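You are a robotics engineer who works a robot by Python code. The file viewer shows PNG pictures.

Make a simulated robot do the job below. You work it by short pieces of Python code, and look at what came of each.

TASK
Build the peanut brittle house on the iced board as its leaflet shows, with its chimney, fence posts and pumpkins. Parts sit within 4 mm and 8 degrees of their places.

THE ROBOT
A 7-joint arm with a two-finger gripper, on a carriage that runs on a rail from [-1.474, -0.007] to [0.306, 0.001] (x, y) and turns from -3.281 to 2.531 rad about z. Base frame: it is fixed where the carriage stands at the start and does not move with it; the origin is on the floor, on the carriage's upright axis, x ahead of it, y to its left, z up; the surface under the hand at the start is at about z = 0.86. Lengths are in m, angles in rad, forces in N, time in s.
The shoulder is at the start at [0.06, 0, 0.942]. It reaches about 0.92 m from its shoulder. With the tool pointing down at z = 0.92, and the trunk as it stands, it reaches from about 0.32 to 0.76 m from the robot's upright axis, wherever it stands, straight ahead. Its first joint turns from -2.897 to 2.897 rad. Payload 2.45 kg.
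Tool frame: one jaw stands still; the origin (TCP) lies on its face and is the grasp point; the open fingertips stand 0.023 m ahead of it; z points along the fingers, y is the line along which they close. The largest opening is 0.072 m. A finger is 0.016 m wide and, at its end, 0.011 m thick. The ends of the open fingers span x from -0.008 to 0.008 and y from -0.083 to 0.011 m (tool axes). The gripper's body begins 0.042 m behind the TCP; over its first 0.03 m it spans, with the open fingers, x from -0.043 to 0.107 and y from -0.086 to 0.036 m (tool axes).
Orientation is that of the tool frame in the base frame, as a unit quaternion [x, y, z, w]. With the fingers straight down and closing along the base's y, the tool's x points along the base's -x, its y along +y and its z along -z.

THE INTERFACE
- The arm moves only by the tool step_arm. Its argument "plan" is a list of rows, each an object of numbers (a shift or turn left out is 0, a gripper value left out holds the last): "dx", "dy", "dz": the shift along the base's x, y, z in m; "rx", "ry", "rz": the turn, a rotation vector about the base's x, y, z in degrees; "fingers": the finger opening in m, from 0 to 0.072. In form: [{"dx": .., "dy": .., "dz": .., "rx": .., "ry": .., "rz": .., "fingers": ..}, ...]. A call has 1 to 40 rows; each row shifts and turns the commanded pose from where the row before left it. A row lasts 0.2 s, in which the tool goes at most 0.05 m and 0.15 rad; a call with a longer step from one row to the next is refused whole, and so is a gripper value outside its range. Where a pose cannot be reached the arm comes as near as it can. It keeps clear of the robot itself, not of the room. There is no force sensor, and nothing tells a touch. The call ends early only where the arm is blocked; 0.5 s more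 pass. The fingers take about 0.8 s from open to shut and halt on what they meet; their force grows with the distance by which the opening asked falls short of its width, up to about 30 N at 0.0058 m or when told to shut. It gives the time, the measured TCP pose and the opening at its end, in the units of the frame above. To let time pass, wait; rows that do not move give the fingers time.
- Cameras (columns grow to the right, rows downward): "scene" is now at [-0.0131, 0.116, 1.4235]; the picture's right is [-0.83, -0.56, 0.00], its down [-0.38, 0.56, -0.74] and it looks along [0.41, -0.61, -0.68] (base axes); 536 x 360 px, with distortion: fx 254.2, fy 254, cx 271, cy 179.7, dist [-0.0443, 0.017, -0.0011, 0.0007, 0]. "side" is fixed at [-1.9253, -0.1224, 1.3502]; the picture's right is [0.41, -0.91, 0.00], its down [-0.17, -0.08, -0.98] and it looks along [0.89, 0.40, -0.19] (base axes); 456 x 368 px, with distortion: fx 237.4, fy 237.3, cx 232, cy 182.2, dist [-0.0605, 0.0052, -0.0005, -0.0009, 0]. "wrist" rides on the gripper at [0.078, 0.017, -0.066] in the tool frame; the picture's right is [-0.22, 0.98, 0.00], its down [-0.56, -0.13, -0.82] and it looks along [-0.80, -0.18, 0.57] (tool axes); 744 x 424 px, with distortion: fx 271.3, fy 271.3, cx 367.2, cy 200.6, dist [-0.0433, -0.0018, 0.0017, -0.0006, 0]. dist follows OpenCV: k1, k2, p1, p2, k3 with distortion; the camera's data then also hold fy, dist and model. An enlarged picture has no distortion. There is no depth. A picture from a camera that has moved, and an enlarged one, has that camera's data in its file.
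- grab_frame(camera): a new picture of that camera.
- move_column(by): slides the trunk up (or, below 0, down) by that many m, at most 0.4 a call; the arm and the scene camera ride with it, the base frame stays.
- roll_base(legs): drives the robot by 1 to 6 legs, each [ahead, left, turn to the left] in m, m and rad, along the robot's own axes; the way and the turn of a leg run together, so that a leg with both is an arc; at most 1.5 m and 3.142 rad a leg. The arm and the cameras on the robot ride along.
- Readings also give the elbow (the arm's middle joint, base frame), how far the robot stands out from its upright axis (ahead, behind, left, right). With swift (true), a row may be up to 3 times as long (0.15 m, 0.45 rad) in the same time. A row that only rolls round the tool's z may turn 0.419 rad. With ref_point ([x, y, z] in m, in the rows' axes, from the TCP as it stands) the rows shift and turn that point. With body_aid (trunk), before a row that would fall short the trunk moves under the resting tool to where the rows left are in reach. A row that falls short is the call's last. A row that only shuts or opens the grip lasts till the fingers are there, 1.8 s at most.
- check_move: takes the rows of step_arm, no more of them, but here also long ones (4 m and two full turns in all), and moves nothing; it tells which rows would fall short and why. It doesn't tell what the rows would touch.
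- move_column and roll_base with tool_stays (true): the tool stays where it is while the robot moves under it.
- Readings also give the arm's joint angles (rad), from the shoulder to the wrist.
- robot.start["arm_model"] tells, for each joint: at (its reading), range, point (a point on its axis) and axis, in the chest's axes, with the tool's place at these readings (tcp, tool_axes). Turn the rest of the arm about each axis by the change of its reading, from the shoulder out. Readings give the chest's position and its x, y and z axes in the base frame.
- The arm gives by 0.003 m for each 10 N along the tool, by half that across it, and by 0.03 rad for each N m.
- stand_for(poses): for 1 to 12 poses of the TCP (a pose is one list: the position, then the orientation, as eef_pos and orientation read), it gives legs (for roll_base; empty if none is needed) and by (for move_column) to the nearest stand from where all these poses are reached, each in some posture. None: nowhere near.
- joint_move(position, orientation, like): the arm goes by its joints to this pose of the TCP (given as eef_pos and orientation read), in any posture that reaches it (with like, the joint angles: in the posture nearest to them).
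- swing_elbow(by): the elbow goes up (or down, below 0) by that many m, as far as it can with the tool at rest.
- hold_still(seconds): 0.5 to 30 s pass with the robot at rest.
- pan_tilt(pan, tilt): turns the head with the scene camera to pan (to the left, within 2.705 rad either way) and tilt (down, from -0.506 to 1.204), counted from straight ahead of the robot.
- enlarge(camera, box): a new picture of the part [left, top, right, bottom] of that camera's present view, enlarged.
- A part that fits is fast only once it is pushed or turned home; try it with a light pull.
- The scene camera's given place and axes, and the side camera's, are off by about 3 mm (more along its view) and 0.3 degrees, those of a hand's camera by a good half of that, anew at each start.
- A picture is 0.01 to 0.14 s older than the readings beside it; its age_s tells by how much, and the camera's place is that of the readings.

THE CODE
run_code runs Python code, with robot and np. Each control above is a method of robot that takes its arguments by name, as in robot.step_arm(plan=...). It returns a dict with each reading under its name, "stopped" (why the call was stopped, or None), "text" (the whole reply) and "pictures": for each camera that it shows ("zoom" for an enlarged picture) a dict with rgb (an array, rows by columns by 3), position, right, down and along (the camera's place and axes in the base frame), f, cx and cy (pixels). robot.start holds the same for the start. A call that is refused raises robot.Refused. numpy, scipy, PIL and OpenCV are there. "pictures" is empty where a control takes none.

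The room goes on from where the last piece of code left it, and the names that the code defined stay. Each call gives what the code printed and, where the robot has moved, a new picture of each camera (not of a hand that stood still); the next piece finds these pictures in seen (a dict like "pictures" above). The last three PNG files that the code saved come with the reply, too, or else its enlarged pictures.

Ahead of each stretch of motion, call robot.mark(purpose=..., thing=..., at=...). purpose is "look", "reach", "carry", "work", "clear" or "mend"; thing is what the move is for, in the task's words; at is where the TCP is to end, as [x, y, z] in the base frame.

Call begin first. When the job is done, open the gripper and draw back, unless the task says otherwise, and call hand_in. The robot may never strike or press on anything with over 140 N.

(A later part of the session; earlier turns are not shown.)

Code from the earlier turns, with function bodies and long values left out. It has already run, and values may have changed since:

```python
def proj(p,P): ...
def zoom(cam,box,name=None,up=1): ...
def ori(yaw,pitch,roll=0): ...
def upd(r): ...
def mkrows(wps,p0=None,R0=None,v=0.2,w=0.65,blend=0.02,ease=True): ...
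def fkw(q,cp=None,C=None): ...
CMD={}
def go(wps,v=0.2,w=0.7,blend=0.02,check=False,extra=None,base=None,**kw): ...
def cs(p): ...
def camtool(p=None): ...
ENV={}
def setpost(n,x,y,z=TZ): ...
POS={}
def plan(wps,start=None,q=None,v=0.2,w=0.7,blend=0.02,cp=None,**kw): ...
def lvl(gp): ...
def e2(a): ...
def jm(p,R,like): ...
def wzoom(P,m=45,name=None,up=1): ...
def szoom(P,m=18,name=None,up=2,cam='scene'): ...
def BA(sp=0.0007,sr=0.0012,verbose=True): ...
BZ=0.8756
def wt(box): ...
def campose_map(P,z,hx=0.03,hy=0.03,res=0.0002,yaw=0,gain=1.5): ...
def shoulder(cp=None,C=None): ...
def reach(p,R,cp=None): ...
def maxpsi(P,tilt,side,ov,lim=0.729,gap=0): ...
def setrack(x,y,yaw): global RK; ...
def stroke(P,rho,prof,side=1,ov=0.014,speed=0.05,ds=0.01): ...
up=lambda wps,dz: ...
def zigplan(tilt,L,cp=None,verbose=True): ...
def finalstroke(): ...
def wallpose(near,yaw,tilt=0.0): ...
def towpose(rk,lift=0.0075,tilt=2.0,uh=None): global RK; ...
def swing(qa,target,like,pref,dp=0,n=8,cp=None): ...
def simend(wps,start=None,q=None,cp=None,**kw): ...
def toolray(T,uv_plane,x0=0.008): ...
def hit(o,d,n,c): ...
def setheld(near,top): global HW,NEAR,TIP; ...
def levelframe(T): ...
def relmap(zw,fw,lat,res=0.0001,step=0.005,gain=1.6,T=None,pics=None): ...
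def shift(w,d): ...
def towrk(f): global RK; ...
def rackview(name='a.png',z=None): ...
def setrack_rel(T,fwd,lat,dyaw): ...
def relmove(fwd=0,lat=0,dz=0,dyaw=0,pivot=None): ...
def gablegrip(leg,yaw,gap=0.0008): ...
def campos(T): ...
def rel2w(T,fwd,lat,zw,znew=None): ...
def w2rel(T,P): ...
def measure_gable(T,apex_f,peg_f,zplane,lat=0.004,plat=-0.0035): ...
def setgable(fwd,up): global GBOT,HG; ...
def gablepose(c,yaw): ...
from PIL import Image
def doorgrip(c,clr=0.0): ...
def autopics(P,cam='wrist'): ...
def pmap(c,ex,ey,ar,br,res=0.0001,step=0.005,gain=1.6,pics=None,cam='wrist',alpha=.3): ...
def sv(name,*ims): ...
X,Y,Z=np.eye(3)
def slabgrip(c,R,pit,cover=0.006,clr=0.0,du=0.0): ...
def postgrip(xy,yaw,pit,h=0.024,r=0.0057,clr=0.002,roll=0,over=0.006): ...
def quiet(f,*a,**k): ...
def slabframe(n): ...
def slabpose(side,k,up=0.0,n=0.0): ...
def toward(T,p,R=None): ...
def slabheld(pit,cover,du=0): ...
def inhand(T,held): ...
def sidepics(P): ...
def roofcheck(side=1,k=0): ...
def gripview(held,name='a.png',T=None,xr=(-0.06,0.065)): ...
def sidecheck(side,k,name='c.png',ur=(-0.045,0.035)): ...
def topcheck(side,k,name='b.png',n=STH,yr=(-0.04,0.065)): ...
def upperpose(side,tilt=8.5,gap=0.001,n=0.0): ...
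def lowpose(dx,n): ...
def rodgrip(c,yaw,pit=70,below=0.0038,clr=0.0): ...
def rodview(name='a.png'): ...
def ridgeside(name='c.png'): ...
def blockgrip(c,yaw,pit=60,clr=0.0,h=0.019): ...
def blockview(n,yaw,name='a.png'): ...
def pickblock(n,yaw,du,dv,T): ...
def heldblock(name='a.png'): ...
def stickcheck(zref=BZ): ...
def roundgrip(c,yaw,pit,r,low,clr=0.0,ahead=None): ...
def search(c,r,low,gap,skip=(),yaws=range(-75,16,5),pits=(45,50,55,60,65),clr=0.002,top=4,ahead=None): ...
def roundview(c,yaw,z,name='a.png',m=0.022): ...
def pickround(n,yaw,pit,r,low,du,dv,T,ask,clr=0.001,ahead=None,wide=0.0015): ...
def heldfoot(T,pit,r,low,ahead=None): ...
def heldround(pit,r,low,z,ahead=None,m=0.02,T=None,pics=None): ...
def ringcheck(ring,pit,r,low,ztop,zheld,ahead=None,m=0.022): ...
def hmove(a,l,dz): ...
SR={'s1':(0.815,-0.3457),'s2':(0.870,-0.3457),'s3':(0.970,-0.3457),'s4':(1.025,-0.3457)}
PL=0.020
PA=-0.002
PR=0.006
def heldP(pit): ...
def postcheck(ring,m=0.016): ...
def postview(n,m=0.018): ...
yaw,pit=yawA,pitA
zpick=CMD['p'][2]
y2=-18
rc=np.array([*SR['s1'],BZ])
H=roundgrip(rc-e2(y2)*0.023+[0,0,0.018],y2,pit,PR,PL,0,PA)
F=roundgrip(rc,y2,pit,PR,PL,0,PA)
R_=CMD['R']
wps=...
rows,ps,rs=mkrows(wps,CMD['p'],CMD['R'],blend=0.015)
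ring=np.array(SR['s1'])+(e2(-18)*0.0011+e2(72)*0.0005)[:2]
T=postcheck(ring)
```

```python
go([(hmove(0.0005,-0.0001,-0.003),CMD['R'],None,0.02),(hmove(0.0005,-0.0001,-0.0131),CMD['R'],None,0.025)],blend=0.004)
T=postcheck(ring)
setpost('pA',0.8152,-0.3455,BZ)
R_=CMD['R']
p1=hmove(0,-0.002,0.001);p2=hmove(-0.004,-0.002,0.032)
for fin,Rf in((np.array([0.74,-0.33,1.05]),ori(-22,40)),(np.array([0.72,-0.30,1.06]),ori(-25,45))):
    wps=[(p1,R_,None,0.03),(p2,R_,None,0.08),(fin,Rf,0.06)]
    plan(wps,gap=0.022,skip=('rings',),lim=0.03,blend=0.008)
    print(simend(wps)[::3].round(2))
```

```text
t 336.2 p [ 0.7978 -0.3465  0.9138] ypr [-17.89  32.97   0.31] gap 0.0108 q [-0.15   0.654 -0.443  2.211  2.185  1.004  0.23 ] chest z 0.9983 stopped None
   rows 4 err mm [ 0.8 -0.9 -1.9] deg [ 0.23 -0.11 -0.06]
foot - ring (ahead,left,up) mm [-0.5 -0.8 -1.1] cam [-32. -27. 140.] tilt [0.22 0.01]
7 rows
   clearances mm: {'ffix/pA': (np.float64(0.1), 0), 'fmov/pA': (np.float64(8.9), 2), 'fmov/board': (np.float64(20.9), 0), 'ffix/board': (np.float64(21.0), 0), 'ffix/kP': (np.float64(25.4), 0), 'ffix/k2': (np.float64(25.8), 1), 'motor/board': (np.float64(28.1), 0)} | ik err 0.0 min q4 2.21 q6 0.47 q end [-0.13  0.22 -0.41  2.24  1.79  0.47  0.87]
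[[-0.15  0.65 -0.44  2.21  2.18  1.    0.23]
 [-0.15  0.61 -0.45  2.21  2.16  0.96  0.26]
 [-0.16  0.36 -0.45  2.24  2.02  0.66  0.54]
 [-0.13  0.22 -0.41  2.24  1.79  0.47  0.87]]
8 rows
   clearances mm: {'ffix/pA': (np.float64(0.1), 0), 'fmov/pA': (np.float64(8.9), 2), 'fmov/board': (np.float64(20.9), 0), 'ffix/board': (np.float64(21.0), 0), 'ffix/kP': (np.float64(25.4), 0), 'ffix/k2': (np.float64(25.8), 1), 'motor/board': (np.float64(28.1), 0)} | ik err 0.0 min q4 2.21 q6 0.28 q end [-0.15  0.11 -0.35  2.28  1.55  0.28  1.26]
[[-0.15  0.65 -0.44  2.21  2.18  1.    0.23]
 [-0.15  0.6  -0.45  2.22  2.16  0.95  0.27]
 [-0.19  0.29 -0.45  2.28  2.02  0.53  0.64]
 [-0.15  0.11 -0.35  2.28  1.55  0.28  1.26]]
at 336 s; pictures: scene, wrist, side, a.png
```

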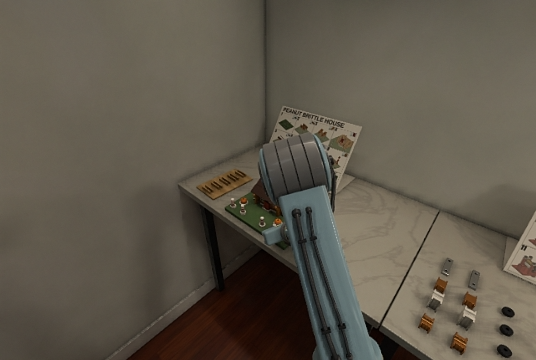

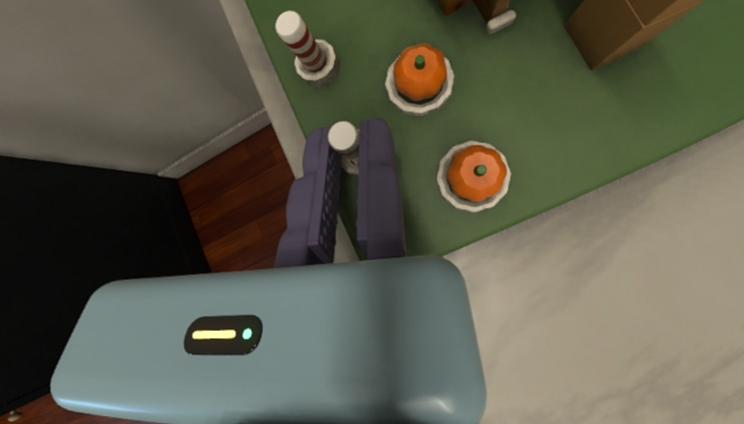

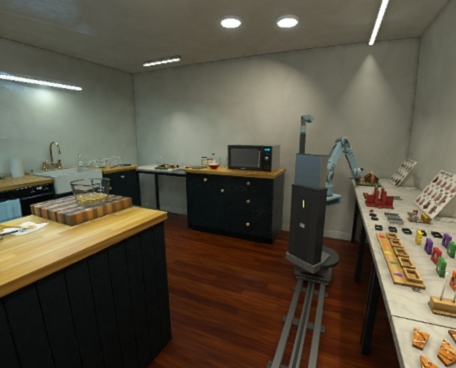

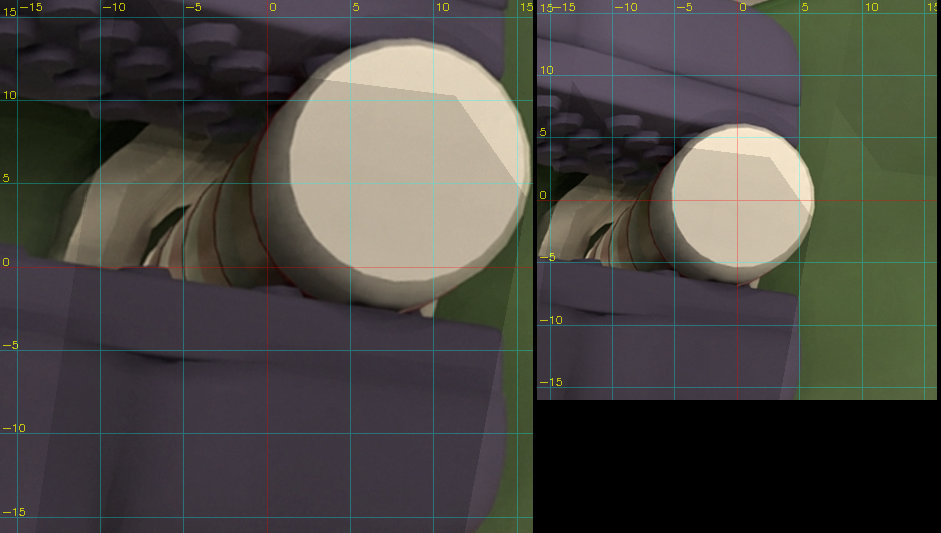

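```python
sc=cs(robot.grab_frame(camera='scene')['pictures']['scene'])
print(proj(sc,np.array([[0.815,-0.476,0.978],[0.78,-0.39,0.88],[0.76,-0.33,0.876],[0.76,-0.58,0.876]])).round(0))
for fin,Rf in((np.array([0.72,-0.47,1.07]),ori(-10,24)),(np.array([0.73,-0.50,1.08]),ori(-8,22)),(np.array([0.70,-0.50,1.06]),ori(-5,20))):
    wps=[(p1,R_,None,0.03),(p2,R_,None,0.08),(np.array([0.765,-0.36,1.0]),R_,0.06),(fin,Rf,None)]
    e,q=plan(wps,gap=0.03,skip=('rings',),lim=0.03,blend=0.008)
    pp,_,pts,_=fkw(q,None);print(proj(sc,np.array([pp,*pts[3:]])).round(0).tolist())
```

```text
[[299. 192.]
 [290. 231.]
 [284. 244.]
 [325. 208.]]
9 rows
   clearances mm: {'ffix/pA': (np.float64(0.1), 0), 'fmov/pA': (np.float64(16.9), 2), 'fmov/board': (np.float64(20.9), 0), 'ffix/board': (np.float64(21.0), 0), 'ffix/kP': (np.float64(25.4), 0), 'ffix/k2': (np.float64(25.9), 1), 'motor/board': (np.float64(28.1), 0)} | ik err 0.0 min q4 1.94 q6 0.85 q end [ 0.25  0.47 -0.43  1.94  1.45  1.19  0.57]
[[325.0, 181.0], [383.0, 155.0], [381.0, 155.0], [378.0, 185.0], [355.0, 183.0]]
10 rows
   clearances mm: {'ffix/pA': (np.float64(0.1), 0), 'fmov/pA': (np.float64(16.9), 2), 'fmov/board': (np.float64(20.9), 0), 'ffix/board': (np.float64(21.0), 0), 'ffix/kP': (np.float64(25.4), 0), 'ffix/k2': (np.float64(25.8), 1), 'motor/board': (np.float64(28.1), 0)} | ik err 0.0 min q4 1.81 q6 0.85 q end [ 0.3   0.53 -0.41  1.81  1.39  1.26  0.6 ]
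[[327.0, 173.0], [382.0, 157.0], [382.0, 152.0], [381.0, 177.0], [358.0, 176.0]]
10 rows
   clearances mm: {'ffix/pA': (np.float64(0.1), 0), 'fmov/pA': (np.float64(16.9), 2), 'fmov/board': (np.float64(20.9), 0), 'ffix/board': (np.float64(21.0), 0), 'ffix/kP': (np.float64(25.4), 0), 'ffix/k2': (np.float64(25.8), 1), 'motor/board': (np.float64(28.1), 0)} | ik err 0.0 min q4 1.85 q6 0.86 q end [ 0.38  0.56 -0.39  1.85  1.33  1.41  0.45]
[[335.0, 182.0], [392.0, 159.0], [393.0, 159.0], [393.0, 189.0], [368.0, 186.0]]
at 336 s; pictures: none, as the robot has not moved
```

```python
fin,Rf=np.array([0.72,-0.47,1.07]),ori(-10,24)
robot.mark(purpose='clear',thing='fence post',at=fin.round(4).tolist())
upd(robot.step_arm(plan=[{'fingers':0.03}]))
go([(p1,R_,None,0.03),(p2,R_,None,0.08),(np.array([0.765,-0.36,1.0]),R_,0.072),(fin,Rf,None)],blend=0.008)
_=szoom(np.array([[0.91,-0.45,0.91]]),45,'a.png',2)
```

```text
t 339.1 p [ 0.7207 -0.4702  1.0701] ypr [-10.19  24.09   0.07] gap 0.072 q [ 0.248  0.464 -0.433  1.934  1.449  1.187  0.578] chest z 0.9983 stopped None
   rows 9 err mm [ 0.7 -0.2  0.1] deg [ 0.08  0.08 -0.21]
at 339 s; pictures: scene, wrist, side, a.png
```

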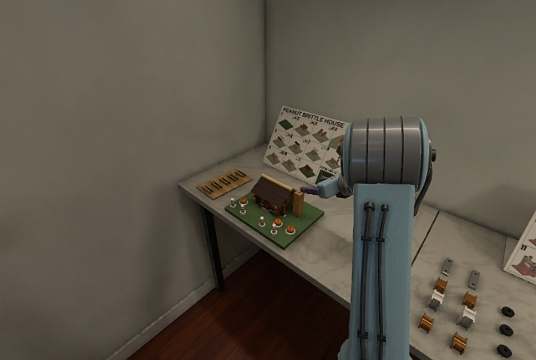

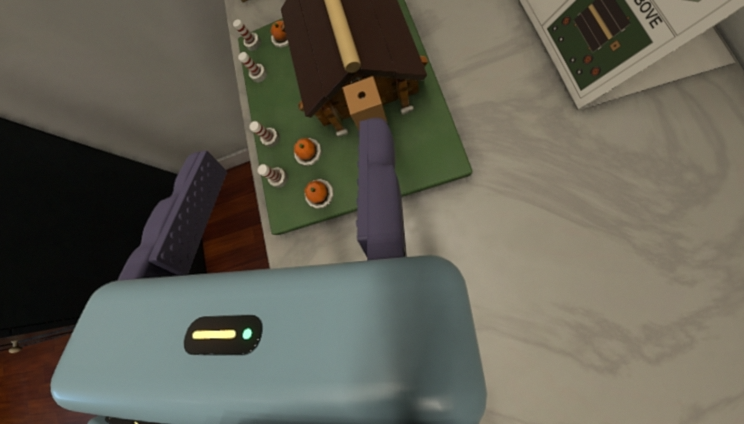

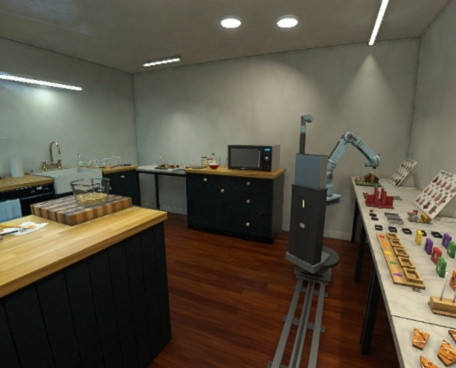

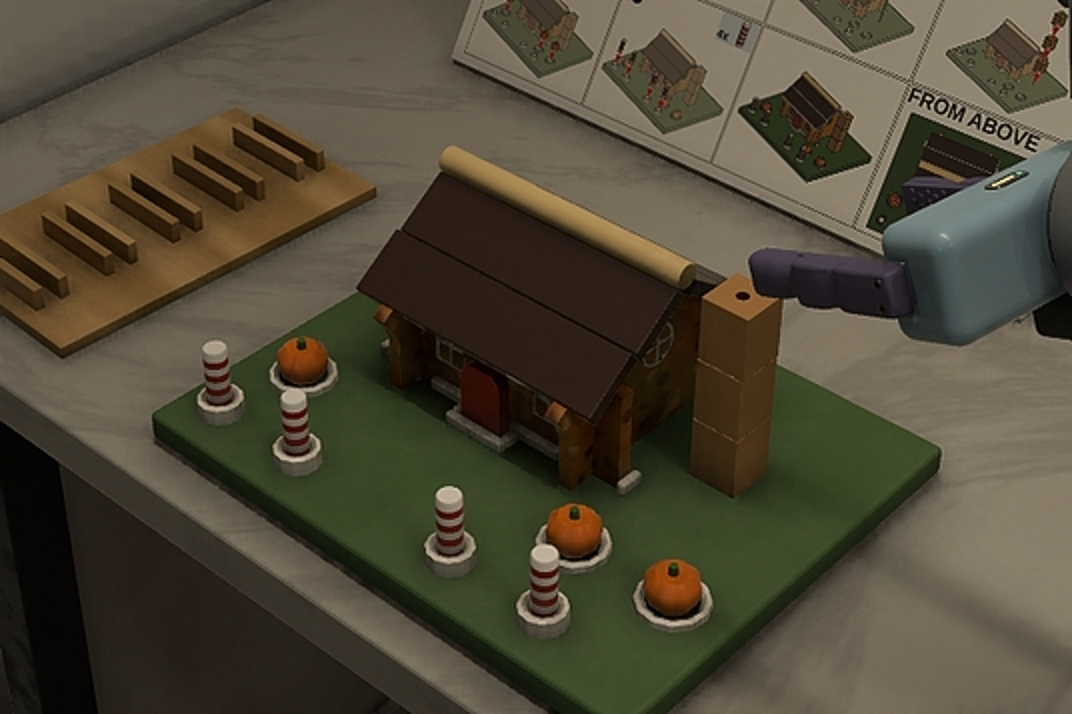

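```python
T=camtool();print(campos(T))
m=0.018;ims=[];ims2=[]
for n in ('pA','pB','pC','pD'):
    c=POS[n];wp=autopics(np.array([c+[a,b,z] for a in(-m,m) for b in(-m,m) for z in(0.009,0.038)]))
    ims.append(pmap([c[0],c[1],0.885],X,Y,(-m,m),(-m,m),res=0.00014,gain=1.2,pics=wp));ims2.append(pmap(c+[0,0,0.038],X,Y,(-m,m),(-m,m),res=0.00014,gain=1.2,pics=wp))
Image.fromarray(np.vstack([np.hstack(ims),np.hstack(ims2)])).save('a.png')
sv('b.png',pmap([0.90,-0.4759,0.978],X,Y,(-0.11,0.10),(-0.07,0.07),res=0.0002,step=0.01,gain=1.4))
zoom('wrist',[215,0,485,240],'c.png',1.5);
```

```text
[ 0.687  -0.4839  1.1686]
at 339 s; pictures: a.png, b.png, c.png
```

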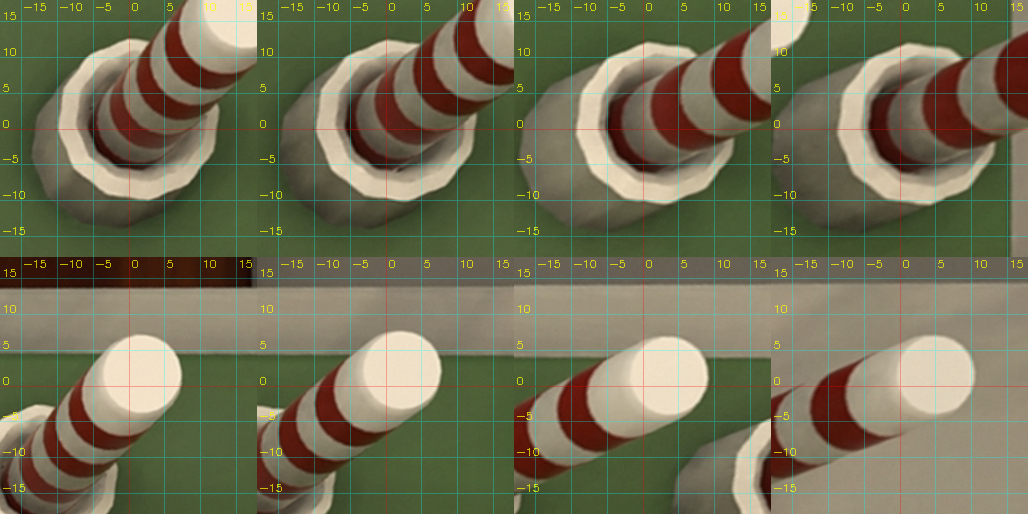

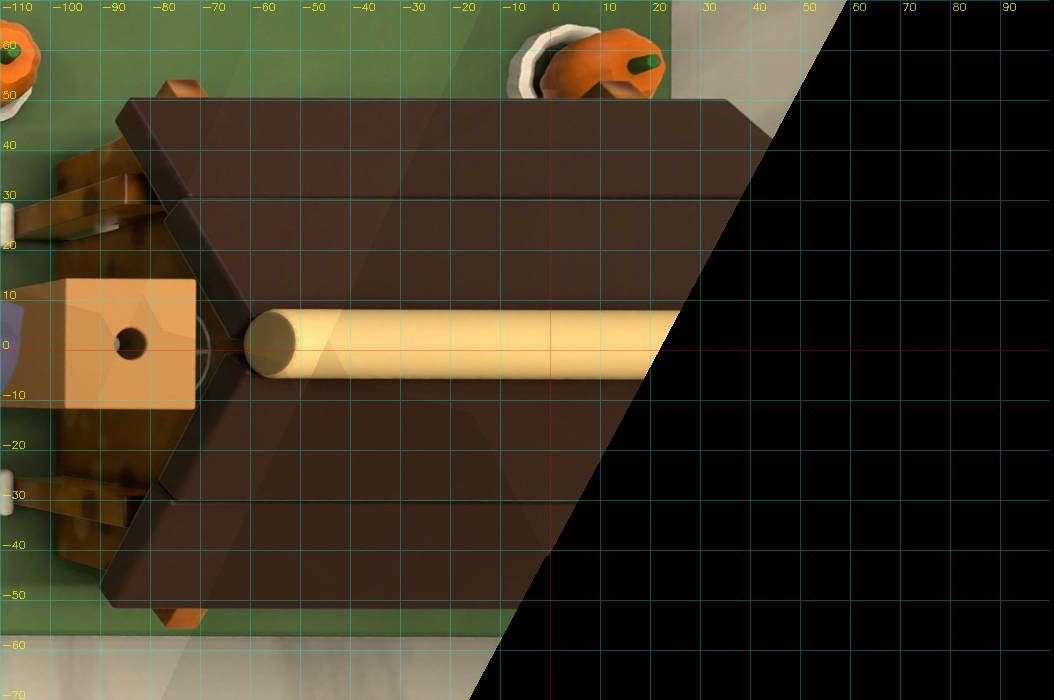

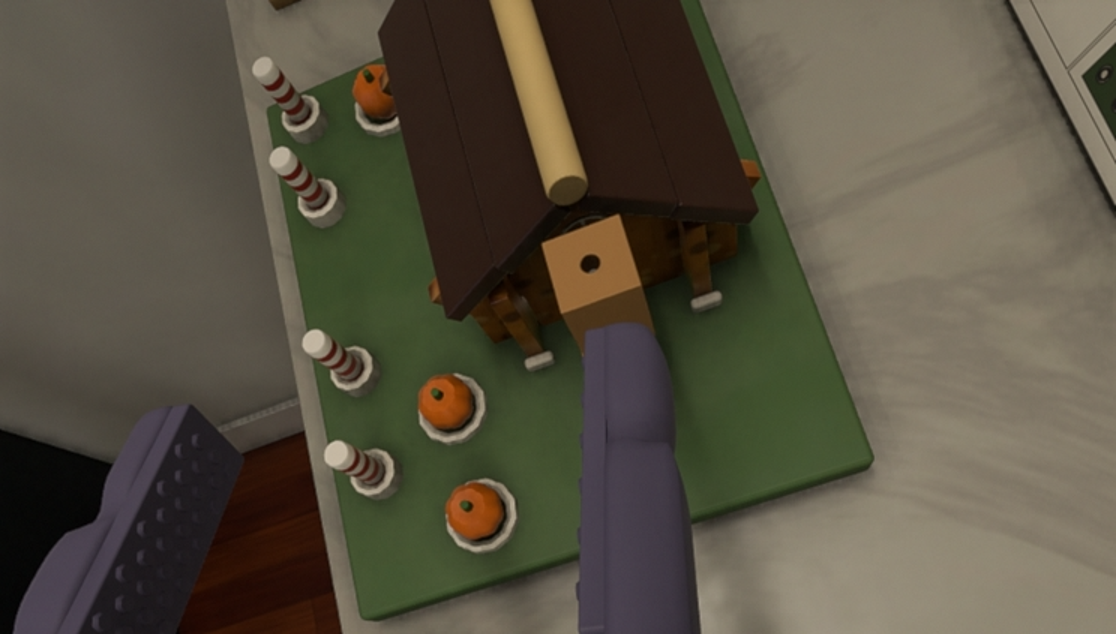

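Request:
hand_in()

```text
Handed in.
```

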